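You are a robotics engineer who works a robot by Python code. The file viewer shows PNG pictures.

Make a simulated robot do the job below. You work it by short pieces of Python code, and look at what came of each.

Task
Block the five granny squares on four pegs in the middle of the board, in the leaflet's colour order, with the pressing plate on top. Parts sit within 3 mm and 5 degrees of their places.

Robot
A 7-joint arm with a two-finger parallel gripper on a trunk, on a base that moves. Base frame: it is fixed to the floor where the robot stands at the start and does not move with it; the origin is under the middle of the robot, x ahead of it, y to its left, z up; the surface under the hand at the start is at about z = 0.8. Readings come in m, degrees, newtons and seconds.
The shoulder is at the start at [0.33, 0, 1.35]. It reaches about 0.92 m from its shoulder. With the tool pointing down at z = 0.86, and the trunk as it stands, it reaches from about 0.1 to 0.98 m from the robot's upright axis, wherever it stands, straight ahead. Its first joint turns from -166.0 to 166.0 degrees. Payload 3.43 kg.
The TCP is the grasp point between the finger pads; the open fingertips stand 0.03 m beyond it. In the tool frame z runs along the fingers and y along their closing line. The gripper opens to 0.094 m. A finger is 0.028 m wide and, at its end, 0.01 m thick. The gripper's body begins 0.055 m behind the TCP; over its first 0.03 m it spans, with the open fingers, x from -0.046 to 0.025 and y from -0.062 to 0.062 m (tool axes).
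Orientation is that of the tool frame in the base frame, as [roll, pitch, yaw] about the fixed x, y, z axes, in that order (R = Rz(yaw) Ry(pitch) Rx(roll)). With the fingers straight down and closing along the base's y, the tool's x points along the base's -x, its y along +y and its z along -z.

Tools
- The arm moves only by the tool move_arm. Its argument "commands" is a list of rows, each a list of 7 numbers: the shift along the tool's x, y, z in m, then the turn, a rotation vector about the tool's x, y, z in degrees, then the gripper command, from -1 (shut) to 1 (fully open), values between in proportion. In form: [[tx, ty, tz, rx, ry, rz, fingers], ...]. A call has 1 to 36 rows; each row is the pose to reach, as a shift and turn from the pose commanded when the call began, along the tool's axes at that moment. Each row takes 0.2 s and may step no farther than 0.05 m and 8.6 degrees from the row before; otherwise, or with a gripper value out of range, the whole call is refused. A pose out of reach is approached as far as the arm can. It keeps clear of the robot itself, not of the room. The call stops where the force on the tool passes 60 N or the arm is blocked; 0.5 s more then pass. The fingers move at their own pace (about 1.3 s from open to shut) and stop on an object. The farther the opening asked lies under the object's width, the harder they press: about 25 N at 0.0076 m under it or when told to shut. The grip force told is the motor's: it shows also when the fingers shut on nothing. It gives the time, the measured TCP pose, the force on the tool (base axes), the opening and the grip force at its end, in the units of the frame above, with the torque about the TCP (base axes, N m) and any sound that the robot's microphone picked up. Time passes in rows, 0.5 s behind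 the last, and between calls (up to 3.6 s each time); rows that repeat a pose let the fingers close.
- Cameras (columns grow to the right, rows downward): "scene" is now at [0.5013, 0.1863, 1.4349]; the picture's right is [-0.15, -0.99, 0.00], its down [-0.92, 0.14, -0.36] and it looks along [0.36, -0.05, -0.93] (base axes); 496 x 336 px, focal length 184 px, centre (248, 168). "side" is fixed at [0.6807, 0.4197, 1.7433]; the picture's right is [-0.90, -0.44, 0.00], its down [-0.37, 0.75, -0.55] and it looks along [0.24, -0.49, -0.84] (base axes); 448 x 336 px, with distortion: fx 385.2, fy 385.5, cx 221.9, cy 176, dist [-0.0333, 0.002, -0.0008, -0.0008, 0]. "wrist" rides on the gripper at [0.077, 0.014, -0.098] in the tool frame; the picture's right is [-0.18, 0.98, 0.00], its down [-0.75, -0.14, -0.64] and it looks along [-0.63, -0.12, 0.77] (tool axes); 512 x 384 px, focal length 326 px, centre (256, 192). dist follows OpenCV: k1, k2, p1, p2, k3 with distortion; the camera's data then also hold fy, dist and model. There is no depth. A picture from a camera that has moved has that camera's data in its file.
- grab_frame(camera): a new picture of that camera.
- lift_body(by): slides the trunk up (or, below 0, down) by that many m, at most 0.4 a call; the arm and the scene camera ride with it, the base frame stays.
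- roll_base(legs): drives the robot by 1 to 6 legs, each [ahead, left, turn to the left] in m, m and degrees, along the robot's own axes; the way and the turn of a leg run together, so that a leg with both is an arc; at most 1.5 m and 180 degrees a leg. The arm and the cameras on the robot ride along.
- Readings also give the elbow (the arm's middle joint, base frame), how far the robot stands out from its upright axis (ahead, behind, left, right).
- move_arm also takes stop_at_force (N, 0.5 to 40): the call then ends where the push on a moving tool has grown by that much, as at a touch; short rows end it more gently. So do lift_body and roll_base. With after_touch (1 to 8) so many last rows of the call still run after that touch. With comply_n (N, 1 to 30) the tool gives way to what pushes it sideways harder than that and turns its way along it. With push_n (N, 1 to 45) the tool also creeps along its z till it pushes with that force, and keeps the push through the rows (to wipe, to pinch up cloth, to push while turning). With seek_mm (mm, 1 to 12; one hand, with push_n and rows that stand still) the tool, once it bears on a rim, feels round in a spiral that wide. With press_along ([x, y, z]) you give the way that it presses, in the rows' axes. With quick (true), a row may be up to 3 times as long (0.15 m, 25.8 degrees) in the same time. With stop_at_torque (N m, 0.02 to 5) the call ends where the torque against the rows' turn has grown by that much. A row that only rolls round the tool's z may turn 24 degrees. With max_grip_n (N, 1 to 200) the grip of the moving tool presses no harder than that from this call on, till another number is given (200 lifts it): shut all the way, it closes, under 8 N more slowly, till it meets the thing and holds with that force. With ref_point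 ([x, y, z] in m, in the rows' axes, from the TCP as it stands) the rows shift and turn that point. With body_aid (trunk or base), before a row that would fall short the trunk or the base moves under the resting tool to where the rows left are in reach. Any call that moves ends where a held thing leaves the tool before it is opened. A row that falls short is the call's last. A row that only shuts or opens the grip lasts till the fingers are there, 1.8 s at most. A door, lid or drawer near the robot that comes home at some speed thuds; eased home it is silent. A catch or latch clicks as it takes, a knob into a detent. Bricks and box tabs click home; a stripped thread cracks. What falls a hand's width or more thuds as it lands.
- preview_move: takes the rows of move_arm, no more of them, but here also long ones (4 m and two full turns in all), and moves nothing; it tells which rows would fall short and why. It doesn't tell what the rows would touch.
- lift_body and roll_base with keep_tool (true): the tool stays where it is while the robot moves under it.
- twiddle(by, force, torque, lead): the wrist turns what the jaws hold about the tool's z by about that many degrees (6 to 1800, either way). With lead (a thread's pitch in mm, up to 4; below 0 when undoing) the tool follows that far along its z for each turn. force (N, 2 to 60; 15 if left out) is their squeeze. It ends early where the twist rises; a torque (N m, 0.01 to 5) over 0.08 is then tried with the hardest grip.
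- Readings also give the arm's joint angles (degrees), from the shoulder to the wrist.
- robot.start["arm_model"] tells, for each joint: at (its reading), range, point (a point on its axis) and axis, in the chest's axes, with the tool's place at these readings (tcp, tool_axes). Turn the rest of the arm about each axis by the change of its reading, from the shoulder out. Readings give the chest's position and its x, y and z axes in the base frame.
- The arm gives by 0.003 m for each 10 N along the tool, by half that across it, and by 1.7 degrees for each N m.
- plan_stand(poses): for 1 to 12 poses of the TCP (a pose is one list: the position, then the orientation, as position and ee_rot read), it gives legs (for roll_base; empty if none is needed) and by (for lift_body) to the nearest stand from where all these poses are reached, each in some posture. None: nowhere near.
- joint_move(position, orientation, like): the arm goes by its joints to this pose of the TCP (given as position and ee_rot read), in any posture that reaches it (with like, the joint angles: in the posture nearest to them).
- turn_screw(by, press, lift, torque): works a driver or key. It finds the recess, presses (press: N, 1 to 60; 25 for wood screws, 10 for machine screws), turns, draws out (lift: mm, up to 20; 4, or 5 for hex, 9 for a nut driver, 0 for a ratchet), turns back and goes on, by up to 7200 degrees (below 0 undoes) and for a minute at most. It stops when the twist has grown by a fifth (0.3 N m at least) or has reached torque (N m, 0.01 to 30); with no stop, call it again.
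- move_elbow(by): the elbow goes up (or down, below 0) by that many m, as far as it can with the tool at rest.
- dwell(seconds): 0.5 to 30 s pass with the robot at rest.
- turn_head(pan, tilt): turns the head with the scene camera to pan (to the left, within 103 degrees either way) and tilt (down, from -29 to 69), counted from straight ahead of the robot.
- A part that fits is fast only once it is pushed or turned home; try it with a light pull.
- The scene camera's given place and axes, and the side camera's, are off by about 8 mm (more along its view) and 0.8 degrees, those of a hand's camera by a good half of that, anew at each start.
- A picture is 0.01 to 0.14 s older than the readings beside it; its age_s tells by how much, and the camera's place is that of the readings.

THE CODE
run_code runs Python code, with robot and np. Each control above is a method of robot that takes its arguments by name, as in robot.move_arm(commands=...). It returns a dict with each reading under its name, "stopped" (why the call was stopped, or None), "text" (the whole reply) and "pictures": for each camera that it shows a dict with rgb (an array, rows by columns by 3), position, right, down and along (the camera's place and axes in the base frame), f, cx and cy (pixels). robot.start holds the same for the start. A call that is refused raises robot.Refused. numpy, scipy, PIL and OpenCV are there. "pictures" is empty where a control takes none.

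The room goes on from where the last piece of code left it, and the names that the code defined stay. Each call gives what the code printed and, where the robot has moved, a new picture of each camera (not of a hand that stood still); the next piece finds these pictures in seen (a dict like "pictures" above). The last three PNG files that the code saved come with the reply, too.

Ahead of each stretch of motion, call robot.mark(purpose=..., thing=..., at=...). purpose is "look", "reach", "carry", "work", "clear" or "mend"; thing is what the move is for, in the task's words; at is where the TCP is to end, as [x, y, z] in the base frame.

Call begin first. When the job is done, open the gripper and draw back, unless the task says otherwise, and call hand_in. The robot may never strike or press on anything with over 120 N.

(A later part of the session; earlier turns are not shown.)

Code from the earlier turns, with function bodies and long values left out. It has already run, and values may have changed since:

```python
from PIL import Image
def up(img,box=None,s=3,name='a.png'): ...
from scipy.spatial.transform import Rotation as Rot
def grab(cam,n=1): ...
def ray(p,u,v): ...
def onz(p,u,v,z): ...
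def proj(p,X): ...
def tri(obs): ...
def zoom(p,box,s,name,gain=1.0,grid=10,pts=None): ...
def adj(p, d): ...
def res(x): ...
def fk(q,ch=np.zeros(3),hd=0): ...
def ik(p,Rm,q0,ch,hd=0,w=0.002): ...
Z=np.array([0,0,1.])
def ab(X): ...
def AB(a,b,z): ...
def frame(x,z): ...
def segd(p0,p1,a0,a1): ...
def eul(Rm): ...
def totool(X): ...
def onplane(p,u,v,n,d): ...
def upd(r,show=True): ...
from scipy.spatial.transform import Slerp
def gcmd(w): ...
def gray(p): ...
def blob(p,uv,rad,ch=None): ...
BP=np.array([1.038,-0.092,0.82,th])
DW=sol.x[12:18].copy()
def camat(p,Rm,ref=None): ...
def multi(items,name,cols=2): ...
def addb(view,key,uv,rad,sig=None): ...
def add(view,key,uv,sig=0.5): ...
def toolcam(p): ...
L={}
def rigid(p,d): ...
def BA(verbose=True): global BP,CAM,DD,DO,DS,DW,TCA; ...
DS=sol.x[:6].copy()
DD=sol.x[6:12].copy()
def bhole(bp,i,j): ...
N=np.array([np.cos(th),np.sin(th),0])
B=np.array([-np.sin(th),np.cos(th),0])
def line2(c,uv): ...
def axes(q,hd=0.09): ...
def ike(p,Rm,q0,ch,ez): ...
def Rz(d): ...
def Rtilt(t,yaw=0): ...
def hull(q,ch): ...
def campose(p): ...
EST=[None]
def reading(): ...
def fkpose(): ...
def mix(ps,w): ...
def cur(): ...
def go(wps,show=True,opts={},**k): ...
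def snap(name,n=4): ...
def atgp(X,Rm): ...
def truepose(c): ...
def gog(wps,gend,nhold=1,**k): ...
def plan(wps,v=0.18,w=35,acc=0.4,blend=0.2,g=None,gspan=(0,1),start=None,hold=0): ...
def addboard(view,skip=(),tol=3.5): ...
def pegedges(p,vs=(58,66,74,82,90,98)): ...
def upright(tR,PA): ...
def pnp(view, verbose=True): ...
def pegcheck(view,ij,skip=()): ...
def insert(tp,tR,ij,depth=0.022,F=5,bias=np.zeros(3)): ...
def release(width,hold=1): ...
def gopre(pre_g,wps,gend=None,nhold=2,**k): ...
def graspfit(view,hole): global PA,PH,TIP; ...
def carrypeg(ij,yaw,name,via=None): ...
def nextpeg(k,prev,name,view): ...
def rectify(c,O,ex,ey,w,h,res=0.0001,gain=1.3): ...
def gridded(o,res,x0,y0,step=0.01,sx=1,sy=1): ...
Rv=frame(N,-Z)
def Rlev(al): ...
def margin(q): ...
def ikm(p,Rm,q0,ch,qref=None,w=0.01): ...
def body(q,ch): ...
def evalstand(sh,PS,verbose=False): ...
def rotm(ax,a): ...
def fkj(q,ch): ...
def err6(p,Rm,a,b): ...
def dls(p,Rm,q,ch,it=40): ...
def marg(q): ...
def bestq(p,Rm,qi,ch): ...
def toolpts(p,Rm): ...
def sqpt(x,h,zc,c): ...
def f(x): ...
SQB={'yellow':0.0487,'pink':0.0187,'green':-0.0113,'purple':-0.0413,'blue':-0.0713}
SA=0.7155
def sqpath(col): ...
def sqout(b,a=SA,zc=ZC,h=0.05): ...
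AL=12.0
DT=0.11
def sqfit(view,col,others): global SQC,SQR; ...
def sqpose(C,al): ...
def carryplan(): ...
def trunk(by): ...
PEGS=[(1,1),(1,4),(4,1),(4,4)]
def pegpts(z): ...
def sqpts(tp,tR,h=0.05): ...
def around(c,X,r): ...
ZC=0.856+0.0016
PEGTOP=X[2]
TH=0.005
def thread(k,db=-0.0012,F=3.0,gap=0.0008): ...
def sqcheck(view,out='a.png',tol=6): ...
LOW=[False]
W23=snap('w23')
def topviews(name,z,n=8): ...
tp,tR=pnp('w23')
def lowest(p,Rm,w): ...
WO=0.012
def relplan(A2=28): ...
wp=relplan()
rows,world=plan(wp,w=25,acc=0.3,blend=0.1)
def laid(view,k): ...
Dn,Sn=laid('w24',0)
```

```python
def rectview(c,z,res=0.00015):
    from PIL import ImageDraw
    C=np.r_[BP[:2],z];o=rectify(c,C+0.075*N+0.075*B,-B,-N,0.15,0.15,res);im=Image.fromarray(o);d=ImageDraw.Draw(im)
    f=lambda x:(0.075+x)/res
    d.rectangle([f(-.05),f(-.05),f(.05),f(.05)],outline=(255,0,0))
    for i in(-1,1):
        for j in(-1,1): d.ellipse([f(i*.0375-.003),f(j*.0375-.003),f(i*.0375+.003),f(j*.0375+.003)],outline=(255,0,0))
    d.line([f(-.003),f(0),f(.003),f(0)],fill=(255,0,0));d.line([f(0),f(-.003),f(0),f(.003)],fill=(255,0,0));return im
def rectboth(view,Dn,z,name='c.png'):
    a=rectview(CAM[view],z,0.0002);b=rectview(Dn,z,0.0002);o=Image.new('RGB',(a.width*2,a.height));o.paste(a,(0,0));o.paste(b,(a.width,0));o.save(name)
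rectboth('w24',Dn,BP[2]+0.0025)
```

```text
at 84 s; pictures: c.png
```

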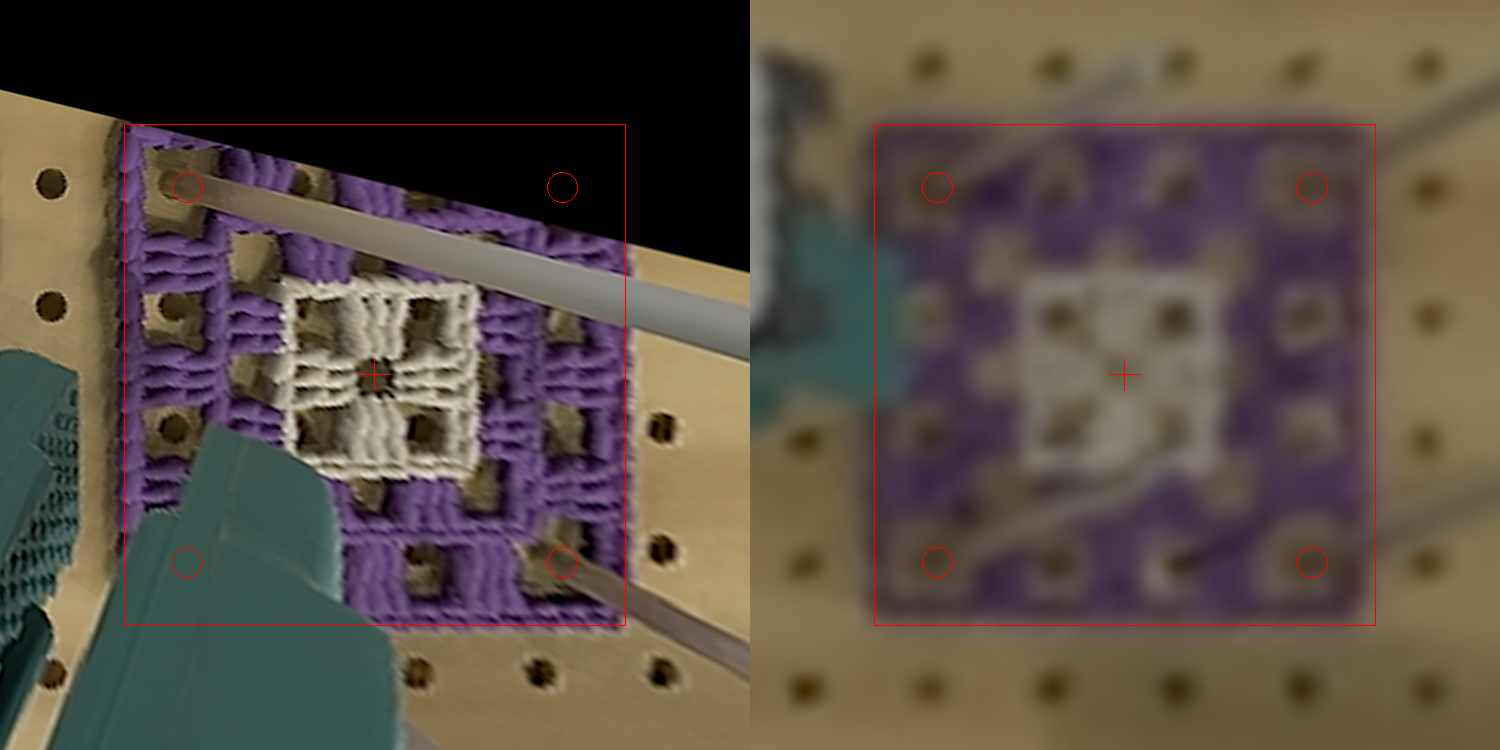

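```python
def fetch(col,view):
    g=AB(SA,SQB[col],0.9235)
    robot.mark(purpose='reach',thing=col+' square',at=list(map(float,g)))
    trunk(DT);p0,R0=cur()
    Rm=Slerp([0,1],Rot.from_matrix([R0,Rv]))(0.85).as_matrix()
    wp=[(g+AB(0.085,-0.15*(g@B-p0@B),0.055),Rm),(g+AB(0.014,0,0.038),Rv,0.14),(g+AB(0.002,0,0.021),Rv,0.06),(g,Rv,0.045)]
    kw=dict(v=0.19,w=36,g=gcmd(0.018));rows,_=plan(wp,**kw);t=robot.preview_move(commands=rows)['text'];assert 'every row' in t,t
    gog(wp,-1.0,2,**kw)
    W=snap(view);c=adj(W,DW)
    zoom(W,(60,0,460,250),3.5,'a.png',1.4,10,proj(c,np.r_[np.concatenate([sqout(SQB[k],SA,ZC,0.0495) for k in LEFT]),[L['rs2']]]))
LEFT=['yellow','pink','green','blue']
fetch('yellow','w25')
```

```text
t 85.6 abz [ 1.0002 -0.1649  0.9777] rot [124.0, -0.2, 10.3] F [-0.4, -0.2, -0.7] T [-0.03, -0.01, -0.01] open 0.0123 grip 0.0 q [-63.6, 46.6, 73.1, 77.0, 81.3, 78.7, -11.2] elbow [0.661 0.032 1.155] stopped None
t 90.0 abz [0.7158 0.0507 0.9218] rot [-179.9, 0.0, 9.6] F [-0.2, -1.1, 0.2] T [-0.03, -0.02, 0.01] open 0.0043 grip 25.0 q [-122.1, 56.5, 125.7, 126.3, 137.3, 86.3, -26.6] elbow [0.385 0.118 1.176] stopped None
w25 cam-est [ 2.3 -0.1  0.6] read-est [ 0.2  1.6 -1.4] fk-est [-1.   1.8  0.7] rot [ 0.01  0.05 -0.24]
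at 90 s; pictures: scene, wrist, side, a.png
```

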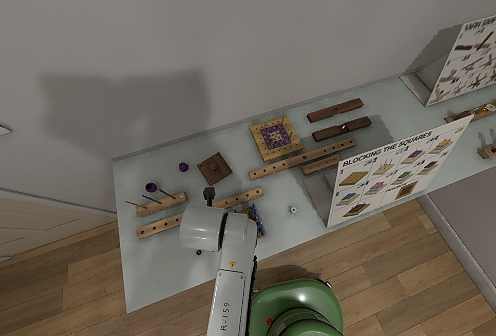

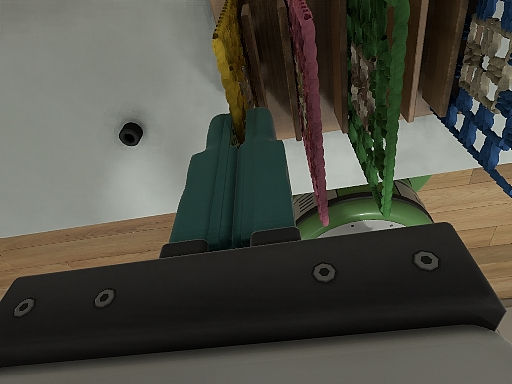

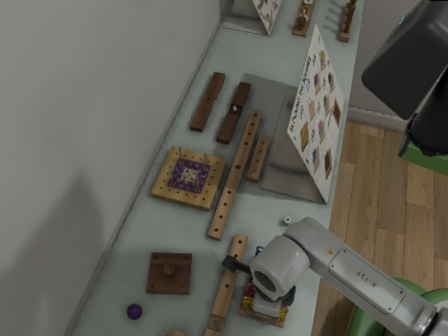

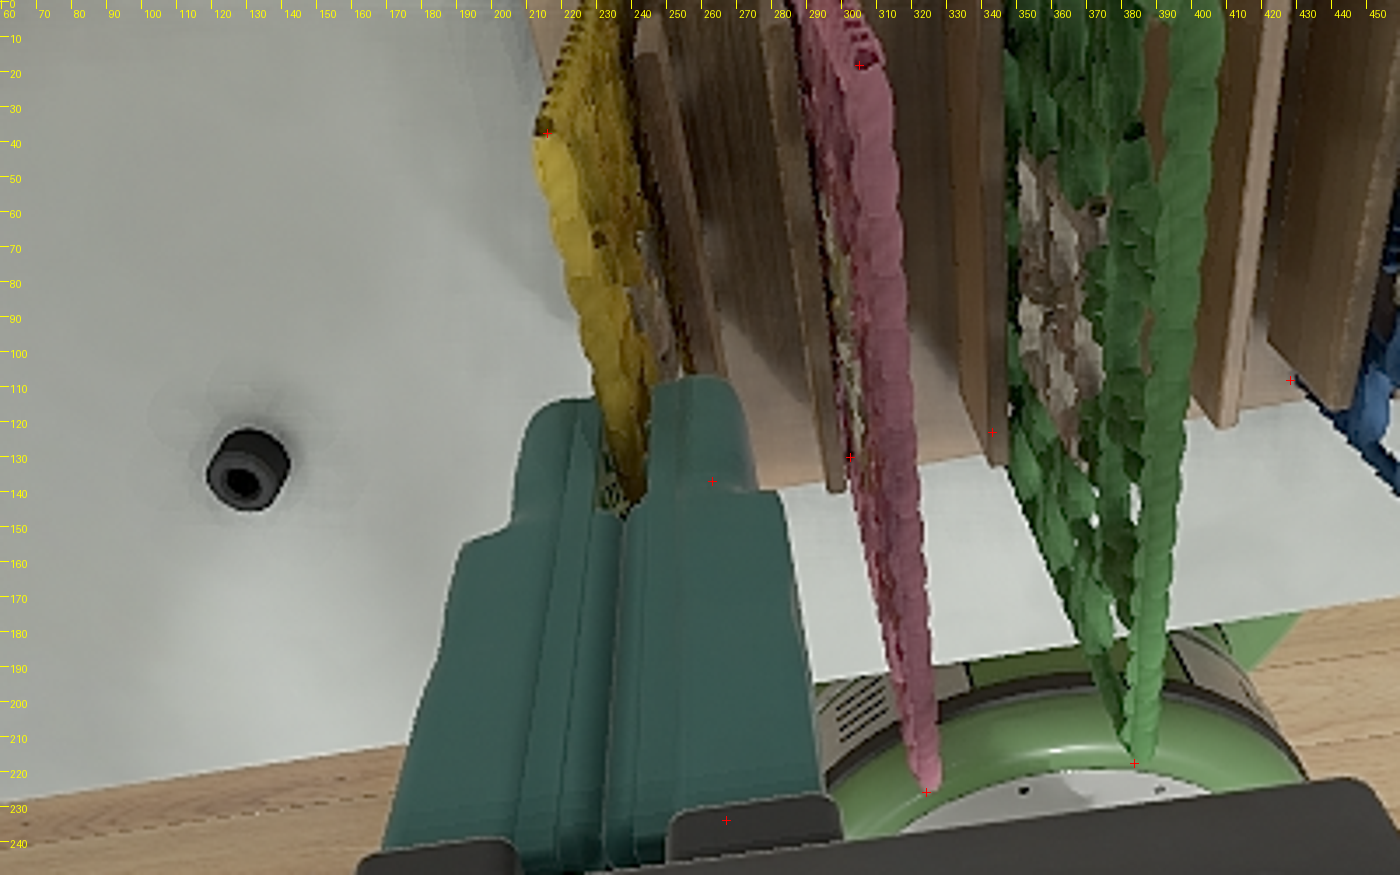

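```python
def carryplan():
    p0,R0=cur();C=BP[:3]-0.0015*B;C[2]=PEGTOP+0.017+DT;pe,Re=sqpose(C,AL)
    def Rs(f): return Slerp([0,1],Rot.from_matrix([R0,Re]))(f).as_matrix()
    return [(p0+AB(0.003,0,0.03),R0,0.06),(p0+AB(0.05,0,0.06),R0,0.14),(p0+AB(0.125,0,0.085),Rs(0.05)),(pe,Re)]
def carry(col,k,view):
    wp=carryplan();rows,_=plan(wp,v=0.18,w=38);t=robot.preview_move(commands=rows)['text'];assert 'every row' in t,t
    robot.mark(purpose='carry',thing=col+' square onto the four pegs',at=list(map(float,sqpose(BP[:3]+(0.0137+k*TH)*Z,AL)[0])))
    r=go(wp,v=0.18,w=38);assert not r['stopped'] and r['opening']>0.003
    trunk(-DT)
    W=snap(view);addboard(view,skip=[(i,j) for i in range(1,5) for j in range(1,5)],tol=7);tp,tR=pnp(view);EST[0]=(tp,tR)
    Cc=tp+tR@SQC;print('centre-board mm',1000*ab(Cc-BP[:3]),'rot err',np.degrees(ab(Rot.from_matrix(tR@SQR@Rlev(AL).T).as_rotvec())))
    zoom(W,(0,0,330,250),4,'a.png',1.4,10,proj(CAM[view],np.r_[np.array([bhole(BP,i,j) for i in range(6) for j in range(6) if i in(0,5) or j in(0,5)]),pegpts(PEGTOP),sqpts(tp,tR,0.0495)]))
    Dn=adj(grab('side',8),DD);Sn=adj(grab('scene',4),DS);hs=np.r_[sqpts(tp,tR,0.0375),sqpts(tp,tR)]
    multi([(Dn,around(Dn,Cc,30),10,1.4,10,proj(Dn,hs)),(Sn,around(Sn,Cc,30),10,1.4,10,proj(Sn,hs))],'b.png')
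sqfit('w25','yellow',[('yellow',(1,1),(215,35.8)),('pink',(1,1),(307,16.3)),('pink',(-1,1),(325,225)),('green',(-1,1),(385.3,216))])
LEFT.remove('yellow');carry('yellow',1,'w26')
```

```text
d [-0.0002  0.0004  0.0005 -0.0004 -0.0003  0.0004] res [ 1.5 -0.2 -1.  -0.2 -0.2  0.1 -0.6  0.9] centre in tool [-0.0017  0.0007  0.0661] down in tool [0.0012 0.0006 1.    ]
t 94.3 abz [ 1.0023 -0.1976  1.039 ] rot [101.9, -0.4, 10.0] F [0.7, -0.6, 0.3] T [-0.02, 0.02, 0.03] open 0.0043 grip 24.6 q [-60.8, 44.1, 64.0, 73.4, 63.9, 82.1, -6.4] elbow [0.667 0.019 1.144] stopped None
t 96.2 abz [ 1.0035 -0.1986  0.9292] rot [101.9, -0.4, 9.9] F [-0.1, -0.2, -0.1] T [0.04, -0.04, 0.03] open 0.0043 grip 24.9 q [-60.3, 43.7, 63.1, 72.8, 64.5, 82.7, -6.2] elbow [0.667 0.015 1.037] stopped None
w26 cam-est [-0.   1.1  0.7] read-est [-0.   0.   0.4] fk-est [0.1 2.6 1.6] rot [-0.04 -0.08 -0.06]
w26 8 holes, median shift [0.6983 0.3914] area 0.908577829141533
pnp w26 8 d [-0.     -0.     -0.0003  0.001  -0.0015 -0.0004] rms px 0.049889508279986734
centre-board mm [-0.0313  0.0796 91.6881] rot err [-0.0339 -0.2988  0.0102]
at 96 s; pictures: scene, wrist, side, a.png, b.png
```

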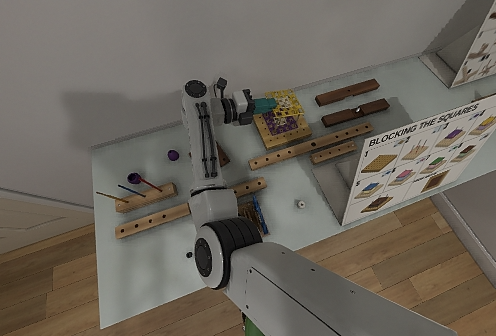

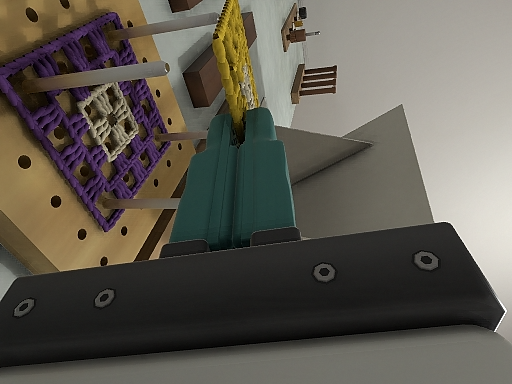

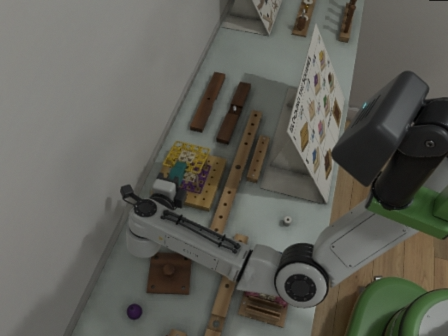

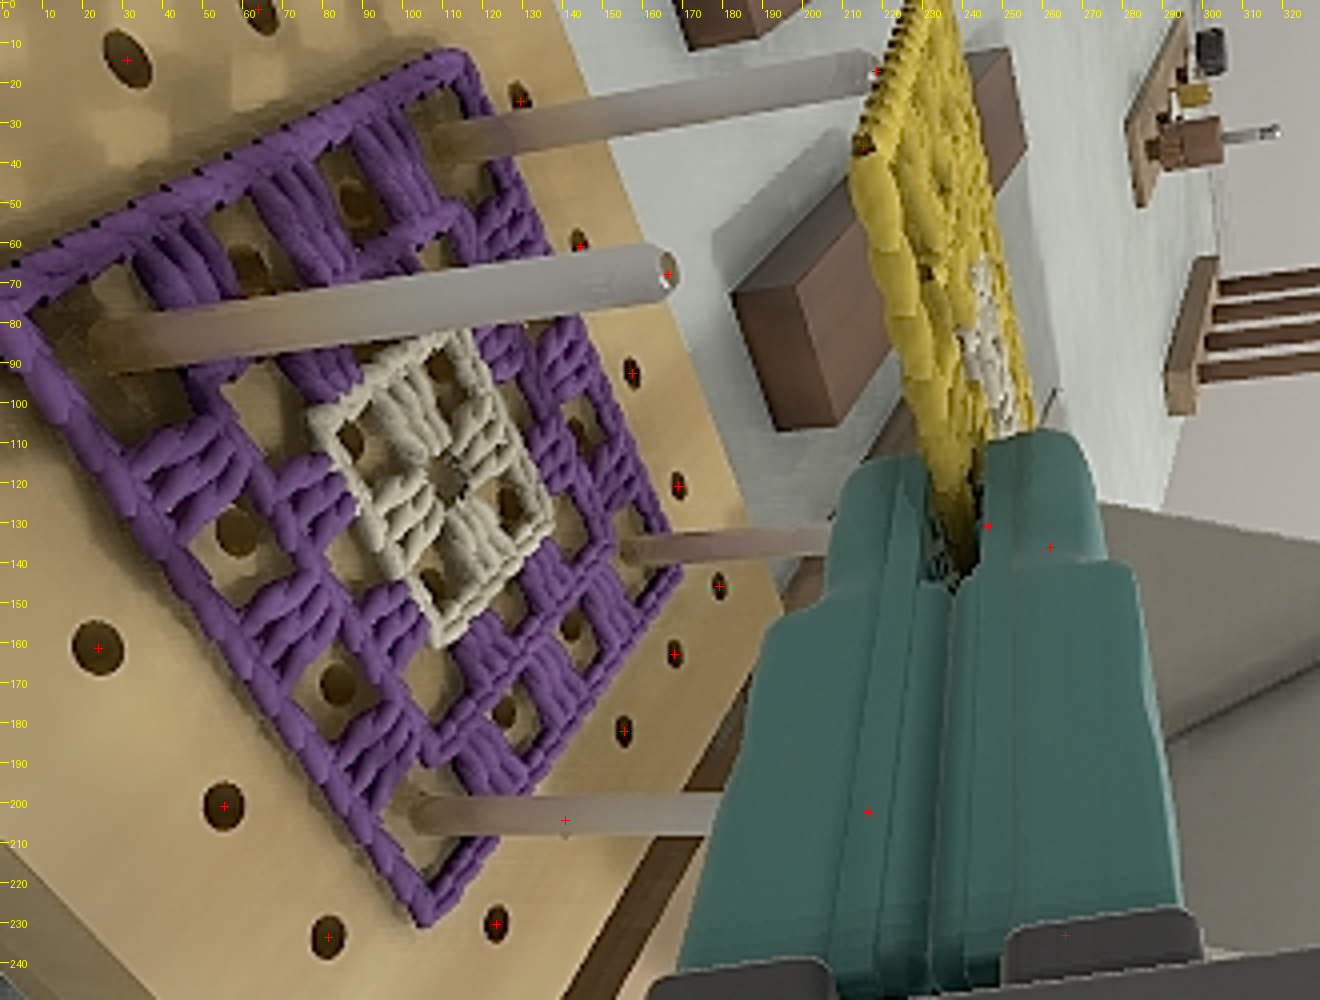

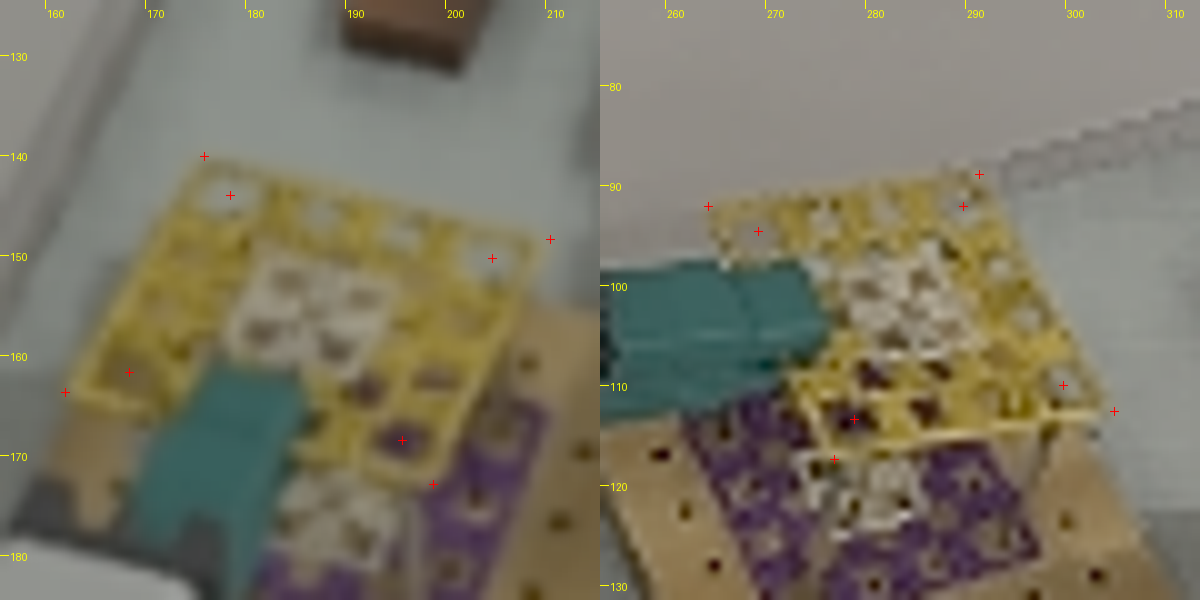

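```python
def thread(k,db=-0.0008,da=-0.0004,F=3.0,gap=0.0012):
    p0,R0=cur();C0=p0+R0@SQC
    zend=BP[2]+k*TH+0.05*np.sin(np.radians(AL))+TH/2+gap
    Cs=[np.r_[(BP[:3]+db*B+da*N)[:2],z] for z in np.r_[C0[2]-0.002,np.linspace(C0[2]-0.005,zend,int(np.ceil((C0[2]-0.005-zend)/0.005))+1)]]
    rows=[]
    for C in Cs:
        p,Rm=sqpose(C,AL);rows.append([float(x) for x in np.r_[R0.T@(p-p0),np.degrees(Rot.from_matrix(R0.T@Rm).as_rotvec()),-1]])
    t=robot.preview_move(commands=rows)['text'];assert 'every row' in t,t
    r=upd(robot.move_arm(commands=rows,stop_at_force=F))
    EST[0]=mix([reading(),fkpose()],[1,1]) if r['stopped'] else mix([(p,Rm),reading()],[3,1])
    return r
def lowcheck(view):
    W=snap(view);addboard(view,skip=[(i,j) for i in range(1,5) for j in range(1,5)],tol=7);tp,tR=pnp(view);EST[0]=(tp,tR)
    print('centre-board mm',1000*ab(tp+tR@SQC-BP[:3]),'rot err',np.degrees(ab(Rot.from_matrix(tR@SQR@Rlev(AL).T).as_rotvec())))
    zoom(W,(60,0,400,250),4,'a.png',1.4,10,proj(CAM[view],np.r_[np.array([bhole(BP,i,5) for i in range(6)]),pegpts(PEGTOP),sqpts(tp,tR,0.0495)]))
r=thread(1);lowcheck('w27')
```

```text
t 99.8 abz [ 1.0017 -0.1983  0.8551] rot [102.0, 0.2, 9.9] F [-0.6, -0.3, -0.2] T [0.02, -0.03, 0.01] open 0.0043 grip 25.1 q [-52.7, 43.4, 61.0, 55.5, 64.1, 84.5, 6.7] elbow [ 0.684 -0.011  1.034] stopped None
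w27 cam-est [-0.3 -0.5 -0. ] read-est [-1.4 -0.  -1.3] fk-est [-0.4  0.8 -0.3] rot [0.05 0.13 0.04]
w27 3 holes, median shift [1.4726 0.1933] area 0.912882504593925
pnp w27 3 d [-0.0005 -0.0001  0.0001  0.     -0.0003  0.0001] rms px 0.03081531991702084
centre-board mm [-1.0501 -1.2674 17.9967] rot err [0.079  0.1534 0.0292]
at 100 s; pictures: scene, wrist, side, a.png
```

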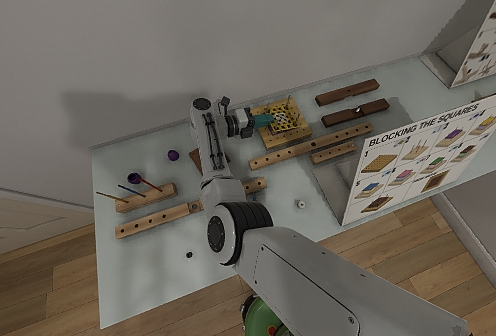

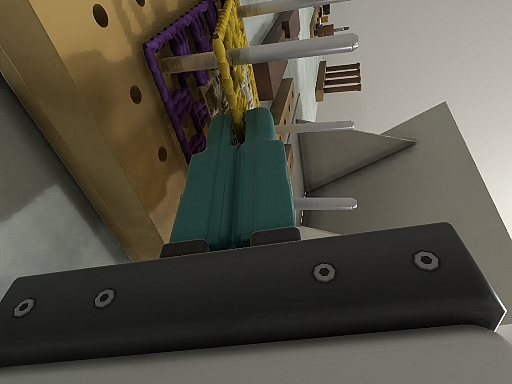

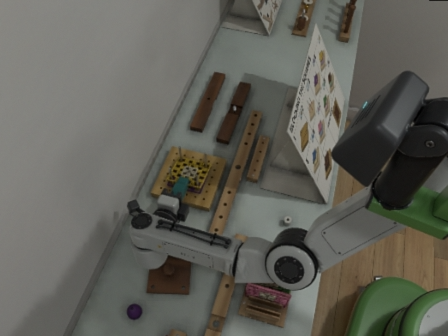

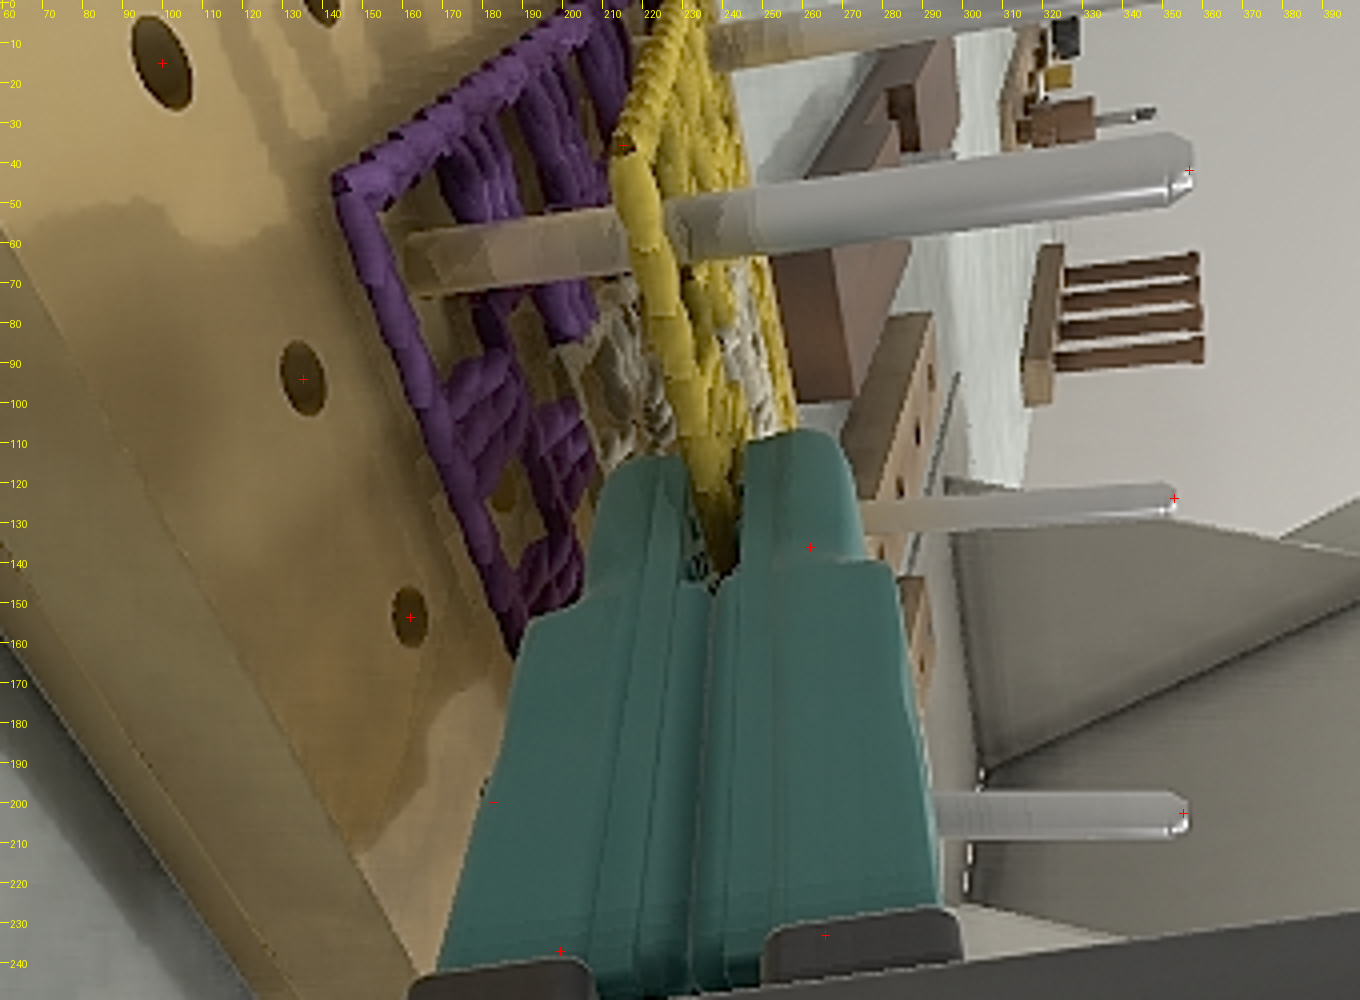

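```python
def letgo(col,k,view):
    wp=relplan();robot.mark(purpose='clear',thing=col+' square',at=list(map(float,wp[-1][0])))
    gopre(gcmd(WO),wp,w=25,acc=0.3,blend=0.1)
    W=snap(view);addboard(view,skip=[(i,j) for i in range(1,5) for j in range(1,5)],tol=7);EST[0]=pnp(view)
    z=BP[2]+(k+0.5)*TH;C=np.r_[BP[:2],z];P=np.array([C+AB(i*.0495,j*.0495,0) for i in(-1,1) for j in(-1,1)])
    zoom(W,(130,0,400,220),5,'a.png',1.4,10,proj(CAM[view],np.r_[P,pegpts(z)]))
    rectboth(view,adj(grab('side',8),DD),z)
letgo('yellow',1,'w28')
```

```text
t 102.6 abz [ 1.0017 -0.163   0.8722] rot [124.1, 0.3, 10.1] F [0.0, -0.5, -0.4] T [-0.03, 0.02, -0.03] open 0.0123 grip 0.1 q [-63.2, 47.6, 73.3, 76.4, 80.5, 78.8, -11.5] elbow [0.666 0.033 1.052] stopped None
w28 cam-est [ 1.4 -0.4  1.3] read-est [-0.9  0.1 -0.3] fk-est [0.3 1.4 0.4] rot [-0.13  0.11  0.06]
w28 2 holes, median shift [ 3.0594 -2.132 ] area 0.9345292554912712
pnp w28 2 d [-0.0015  0.0008  0.0005 -0.0004 -0.0005 -0.0001] rms px 0.05560540359657493
at 103 s; pictures: scene, wrist, side, a.png, c.png
```

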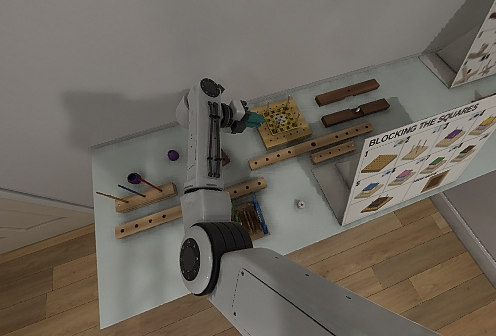

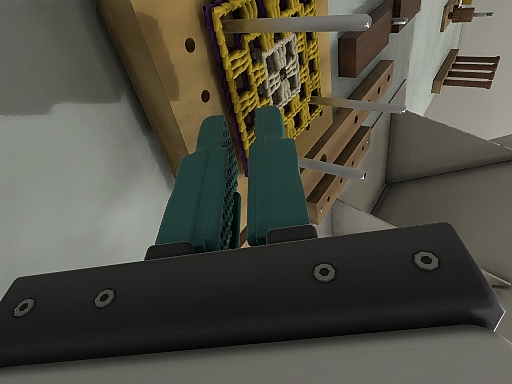

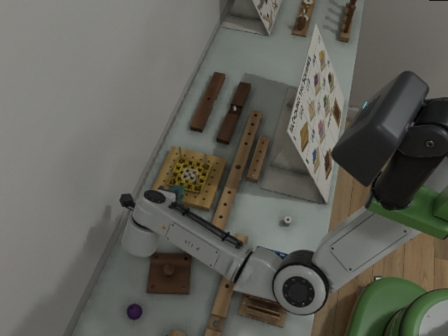

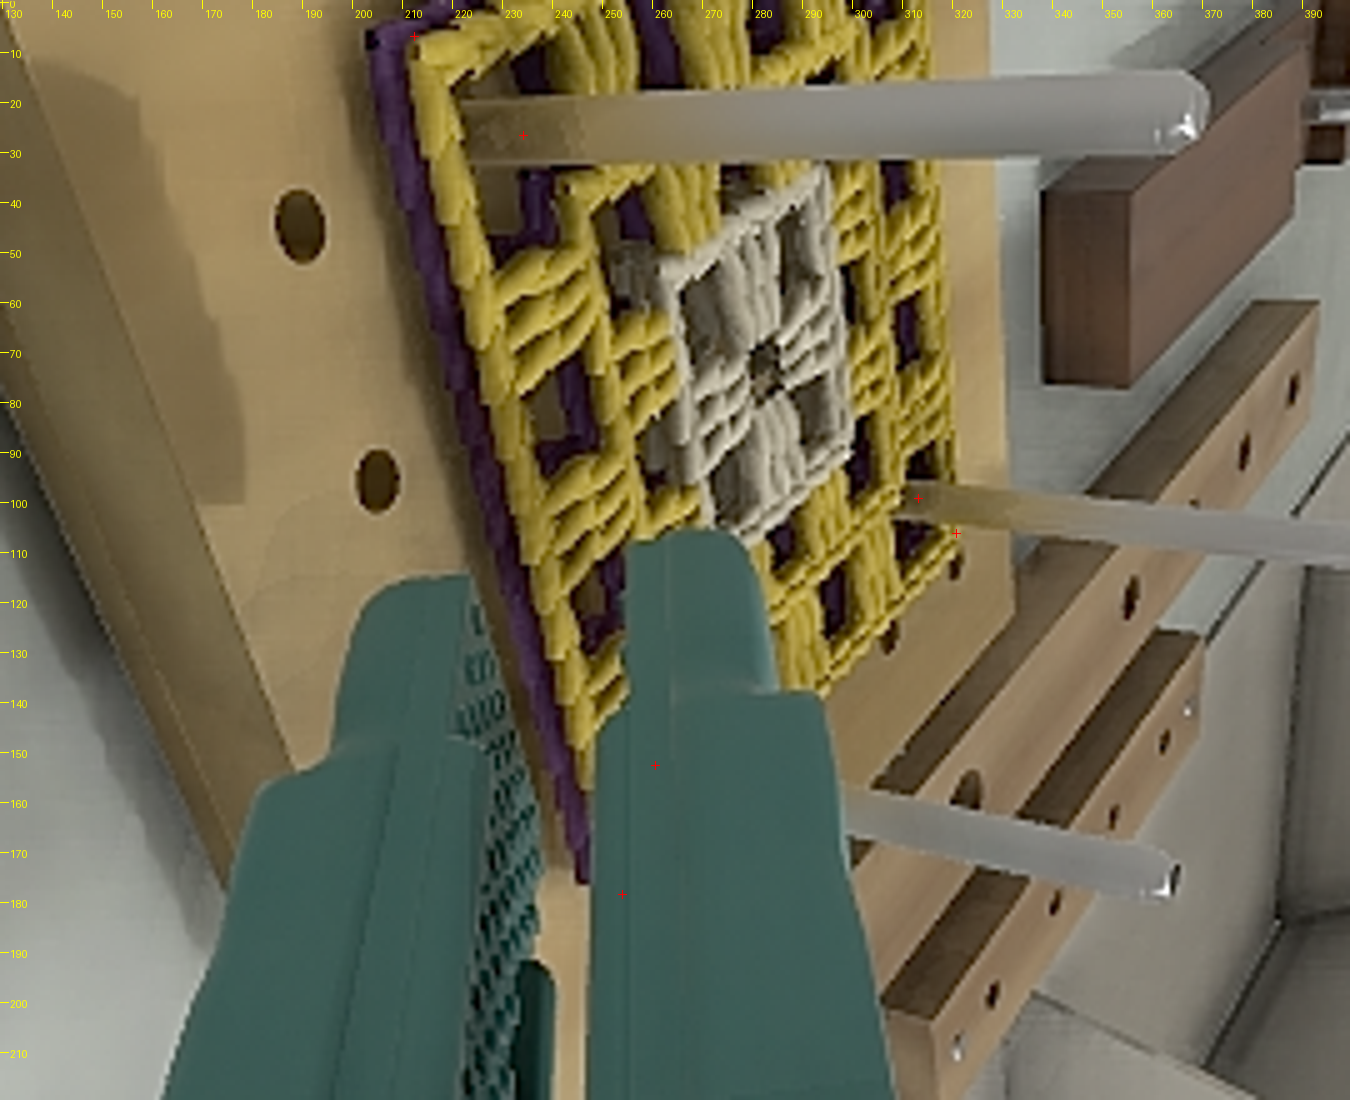

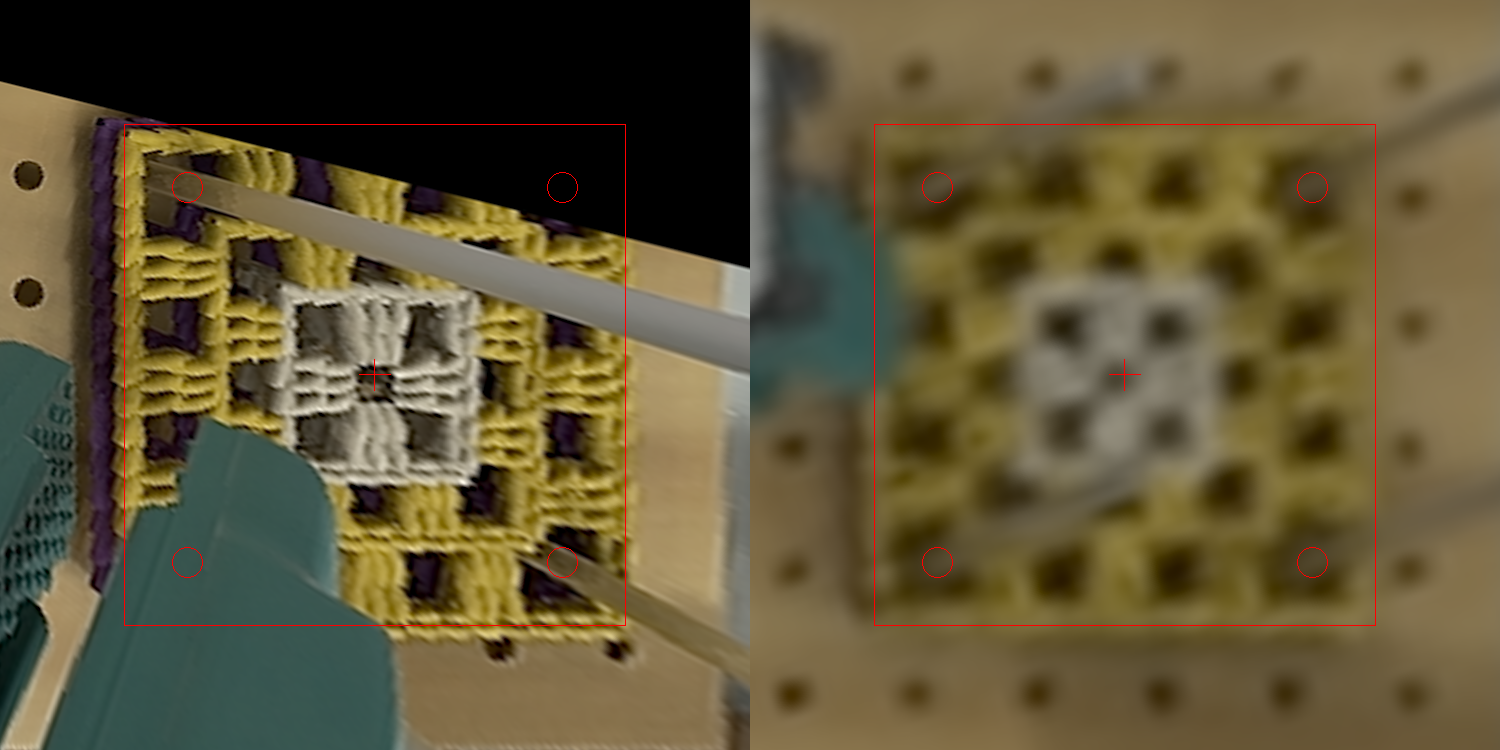

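```python
fetch('blue','w29')
```

```text
t 104.5 abz [ 1.0013 -0.1635  0.9816] rot [124.1, 0.2, 10.1] F [-0.6, 0.0, -0.1] T [0.01, 0.0, 0.03] open 0.0123 grip 0.1 q [-63.3, 47.5, 72.7, 77.2, 80.9, 79.3, -12.2] elbow [0.664 0.035 1.155] stopped None
t 109.1 abz [ 0.715  -0.0705  0.9226] rot [179.8, -0.3, 9.9] F [0.1, -0.3, 0.5] T [0.0, -0.01, -0.04] open 0.0046 grip 25.2 q [-112.3, 54.9, 136.6, 134.4, 145.9, 88.4, -48.3] elbow [0.433 0.122 1.163] stopped None
w29 cam-est [ 1.6 -0.3 -2. ] read-est [-0.4  0.6 -0.7] fk-est [-0.5  0.6 -1.9] rot [-0.06 -0.34  0.01]
at 109 s; pictures: scene, wrist, side, a.png
```

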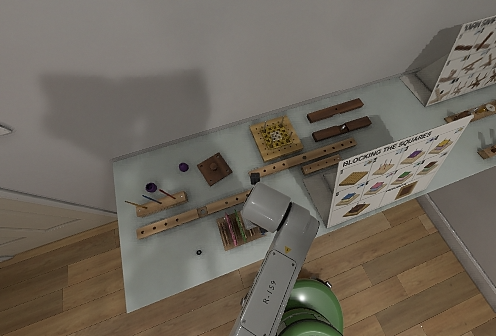

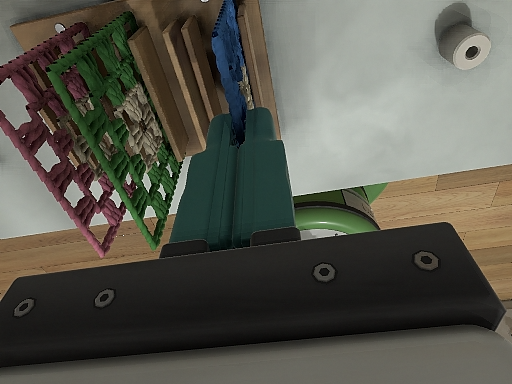

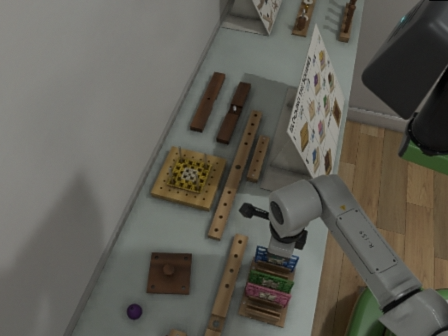

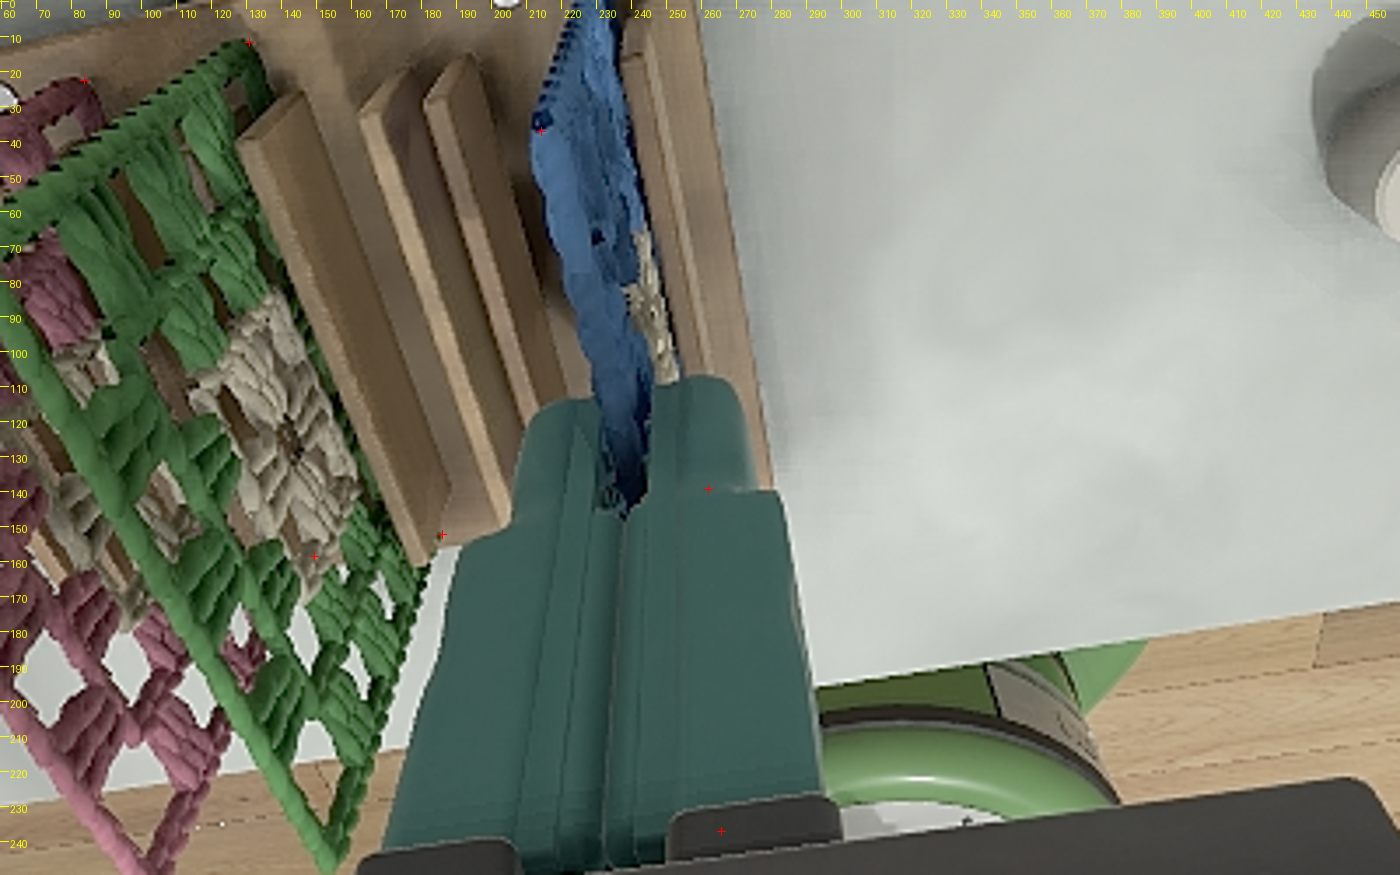

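```python
sqfit('w29','blue',[('blue',(1,1),(214.5,34.3)),('green',(-1,1),(154,248.5)),('green',(1,-1),(130.5,11.5)),('pink',(1,-1),(83.5,22.5)),('pink',(-1,1),(102.5,256))])
LEFT.remove('blue');carry('blue',2,'w30')
```

```text
d [ 0.0005  0.001  -0.0004  0.0005  0.0008 -0.0011] res [-1.6  0.6  1.6  1.4 -0.3 -1.1 -0.4 -1.4  2.   0.8] centre in tool [-0.0014 -0.0008  0.0647] down in tool [-0.0073 -0.0029  1.    ]
t 113.3 abz [ 1.0025 -0.1997  1.0376] rot [102.3, 0.1, 10.2] F [-0.3, 0.1, 0.1] T [0.01, 0.01, -0.01] open 0.0046 grip 24.6 q [-60.3, 43.3, 62.8, 73.7, 65.4, 82.4, -7.5] elbow [0.667 0.016 1.143] stopped None
t 115.2 abz [ 1.0028 -0.201   0.9276] rot [102.4, 0.0, 10.1] F [-0.1, 0.4, -0.2] T [0.0, -0.01, -0.01] open 0.0046 grip 24.7 q [-60.1, 43.1, 62.5, 73.5, 65.8, 82.6, -7.4] elbow [0.664 0.013 1.031] stopped None
w30 cam-est [ 0.2 -0.9  0.9] read-est [-0.1 -0.6 -0.4] fk-est [ 0.6  2.3 -0.4] rot [ 0.2   0.3  -0.15]
w30 4 holes, median shift [ 2.8522 -0.2497] area 0.9379649513203605
pnp w30 4 d [-0.001   0.0003 -0.0013  0.0001 -0.0005 -0.0003] rms px 0.13225475209272505
centre-board mm [ 0.5369 -1.0231 90.3539] rot err [ 0.4423  0.3098 -0.2561]
at 115 s; pictures: scene, wrist, side, a.png, b.png
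```

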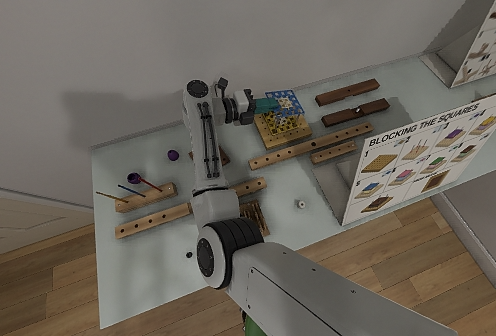

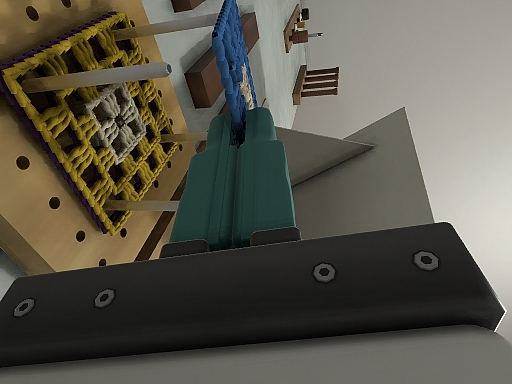

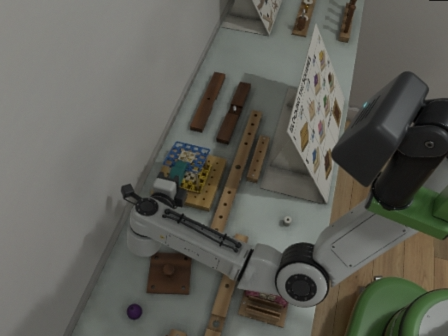

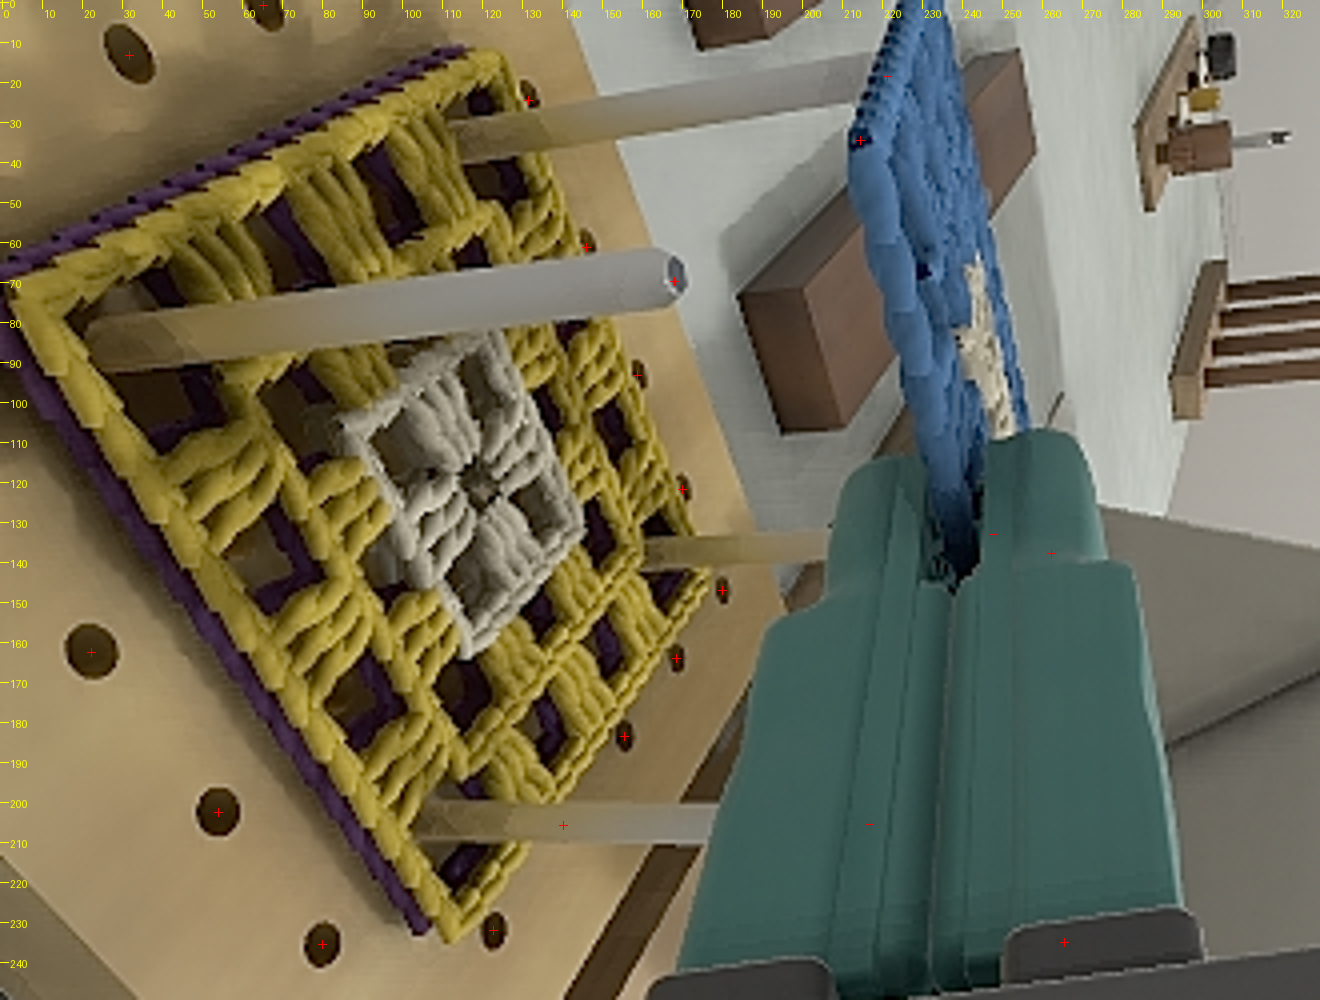

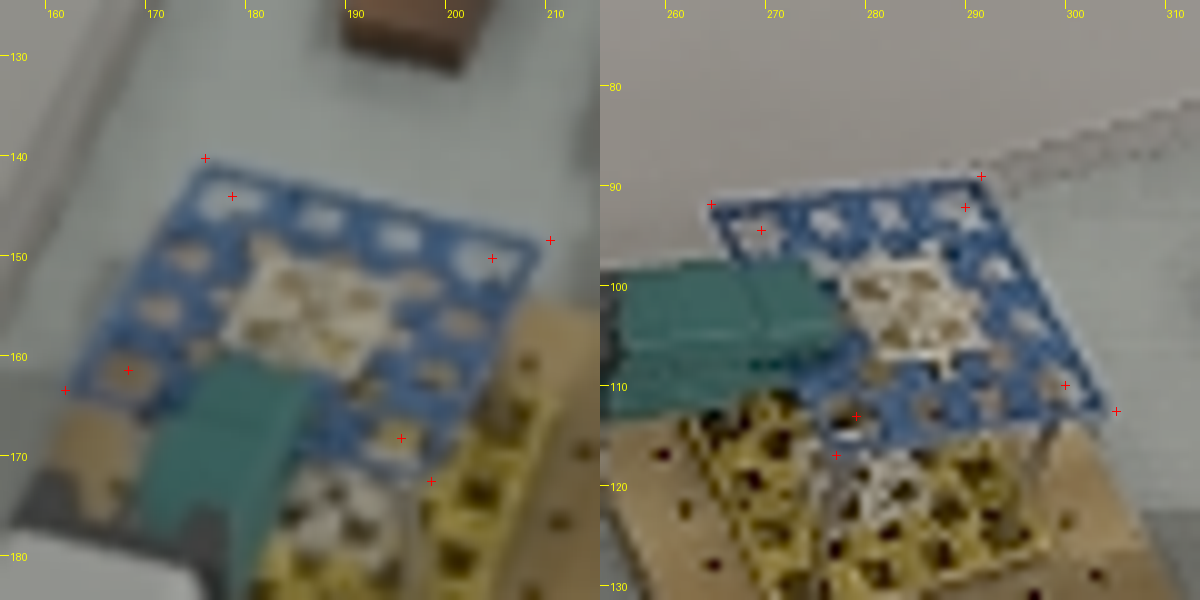

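```python
for nm,o in {'purple':[(CAM['w24'],281.5,70),(CAM['w26'],112,119)],'yellow':[(CAM['w28'],282.3,74.3),(CAM['w30'],120,121.3)]}.items():
    X,e=tri(o);print(nm,1000*ab(X-BP[:3]),e)
r=thread(2,db=-0.0012,da=0.0003,gap=0.0015);lowcheck('w31')
```

```text
purple [-0.3285  0.3115  2.7638] [0.0001, 0.0001]
yellow [-2.4194 -0.5191  6.813 ] [0.0, 0.0]
t 118.7 abz [ 1.0022 -0.2001  0.8615] rot [101.7, -0.2, 10.7] F [-0.2, 0.3, -0.3] T [0.01, 0.0, 0.03] open 0.0046 grip 24.9 q [-54.0, 42.3, 60.5, 58.8, 65.2, 83.8, 4.8] elbow [ 0.681 -0.009  1.029] stopped None
w31 cam-est [0.2 0.3 0.6] read-est [-0.9 -0.  -0.2] fk-est [-0.5  1.1 -0. ] rot [-0.23 -0.03  0.19]
w31 3 holes, median shift [-1.0084  0.6281] area 0.9231743190924178
pnp w31 3 d [-0.     -0.0004  0.0011  0.0002 -0.0001  0.0003] rms px 0.05638141172225735
centre-board mm [ 0.1288 -2.111  24.8657] rot err [-0.3152 -0.0336  0.2703]
at 119 s; pictures: scene, wrist, side, a.png
```

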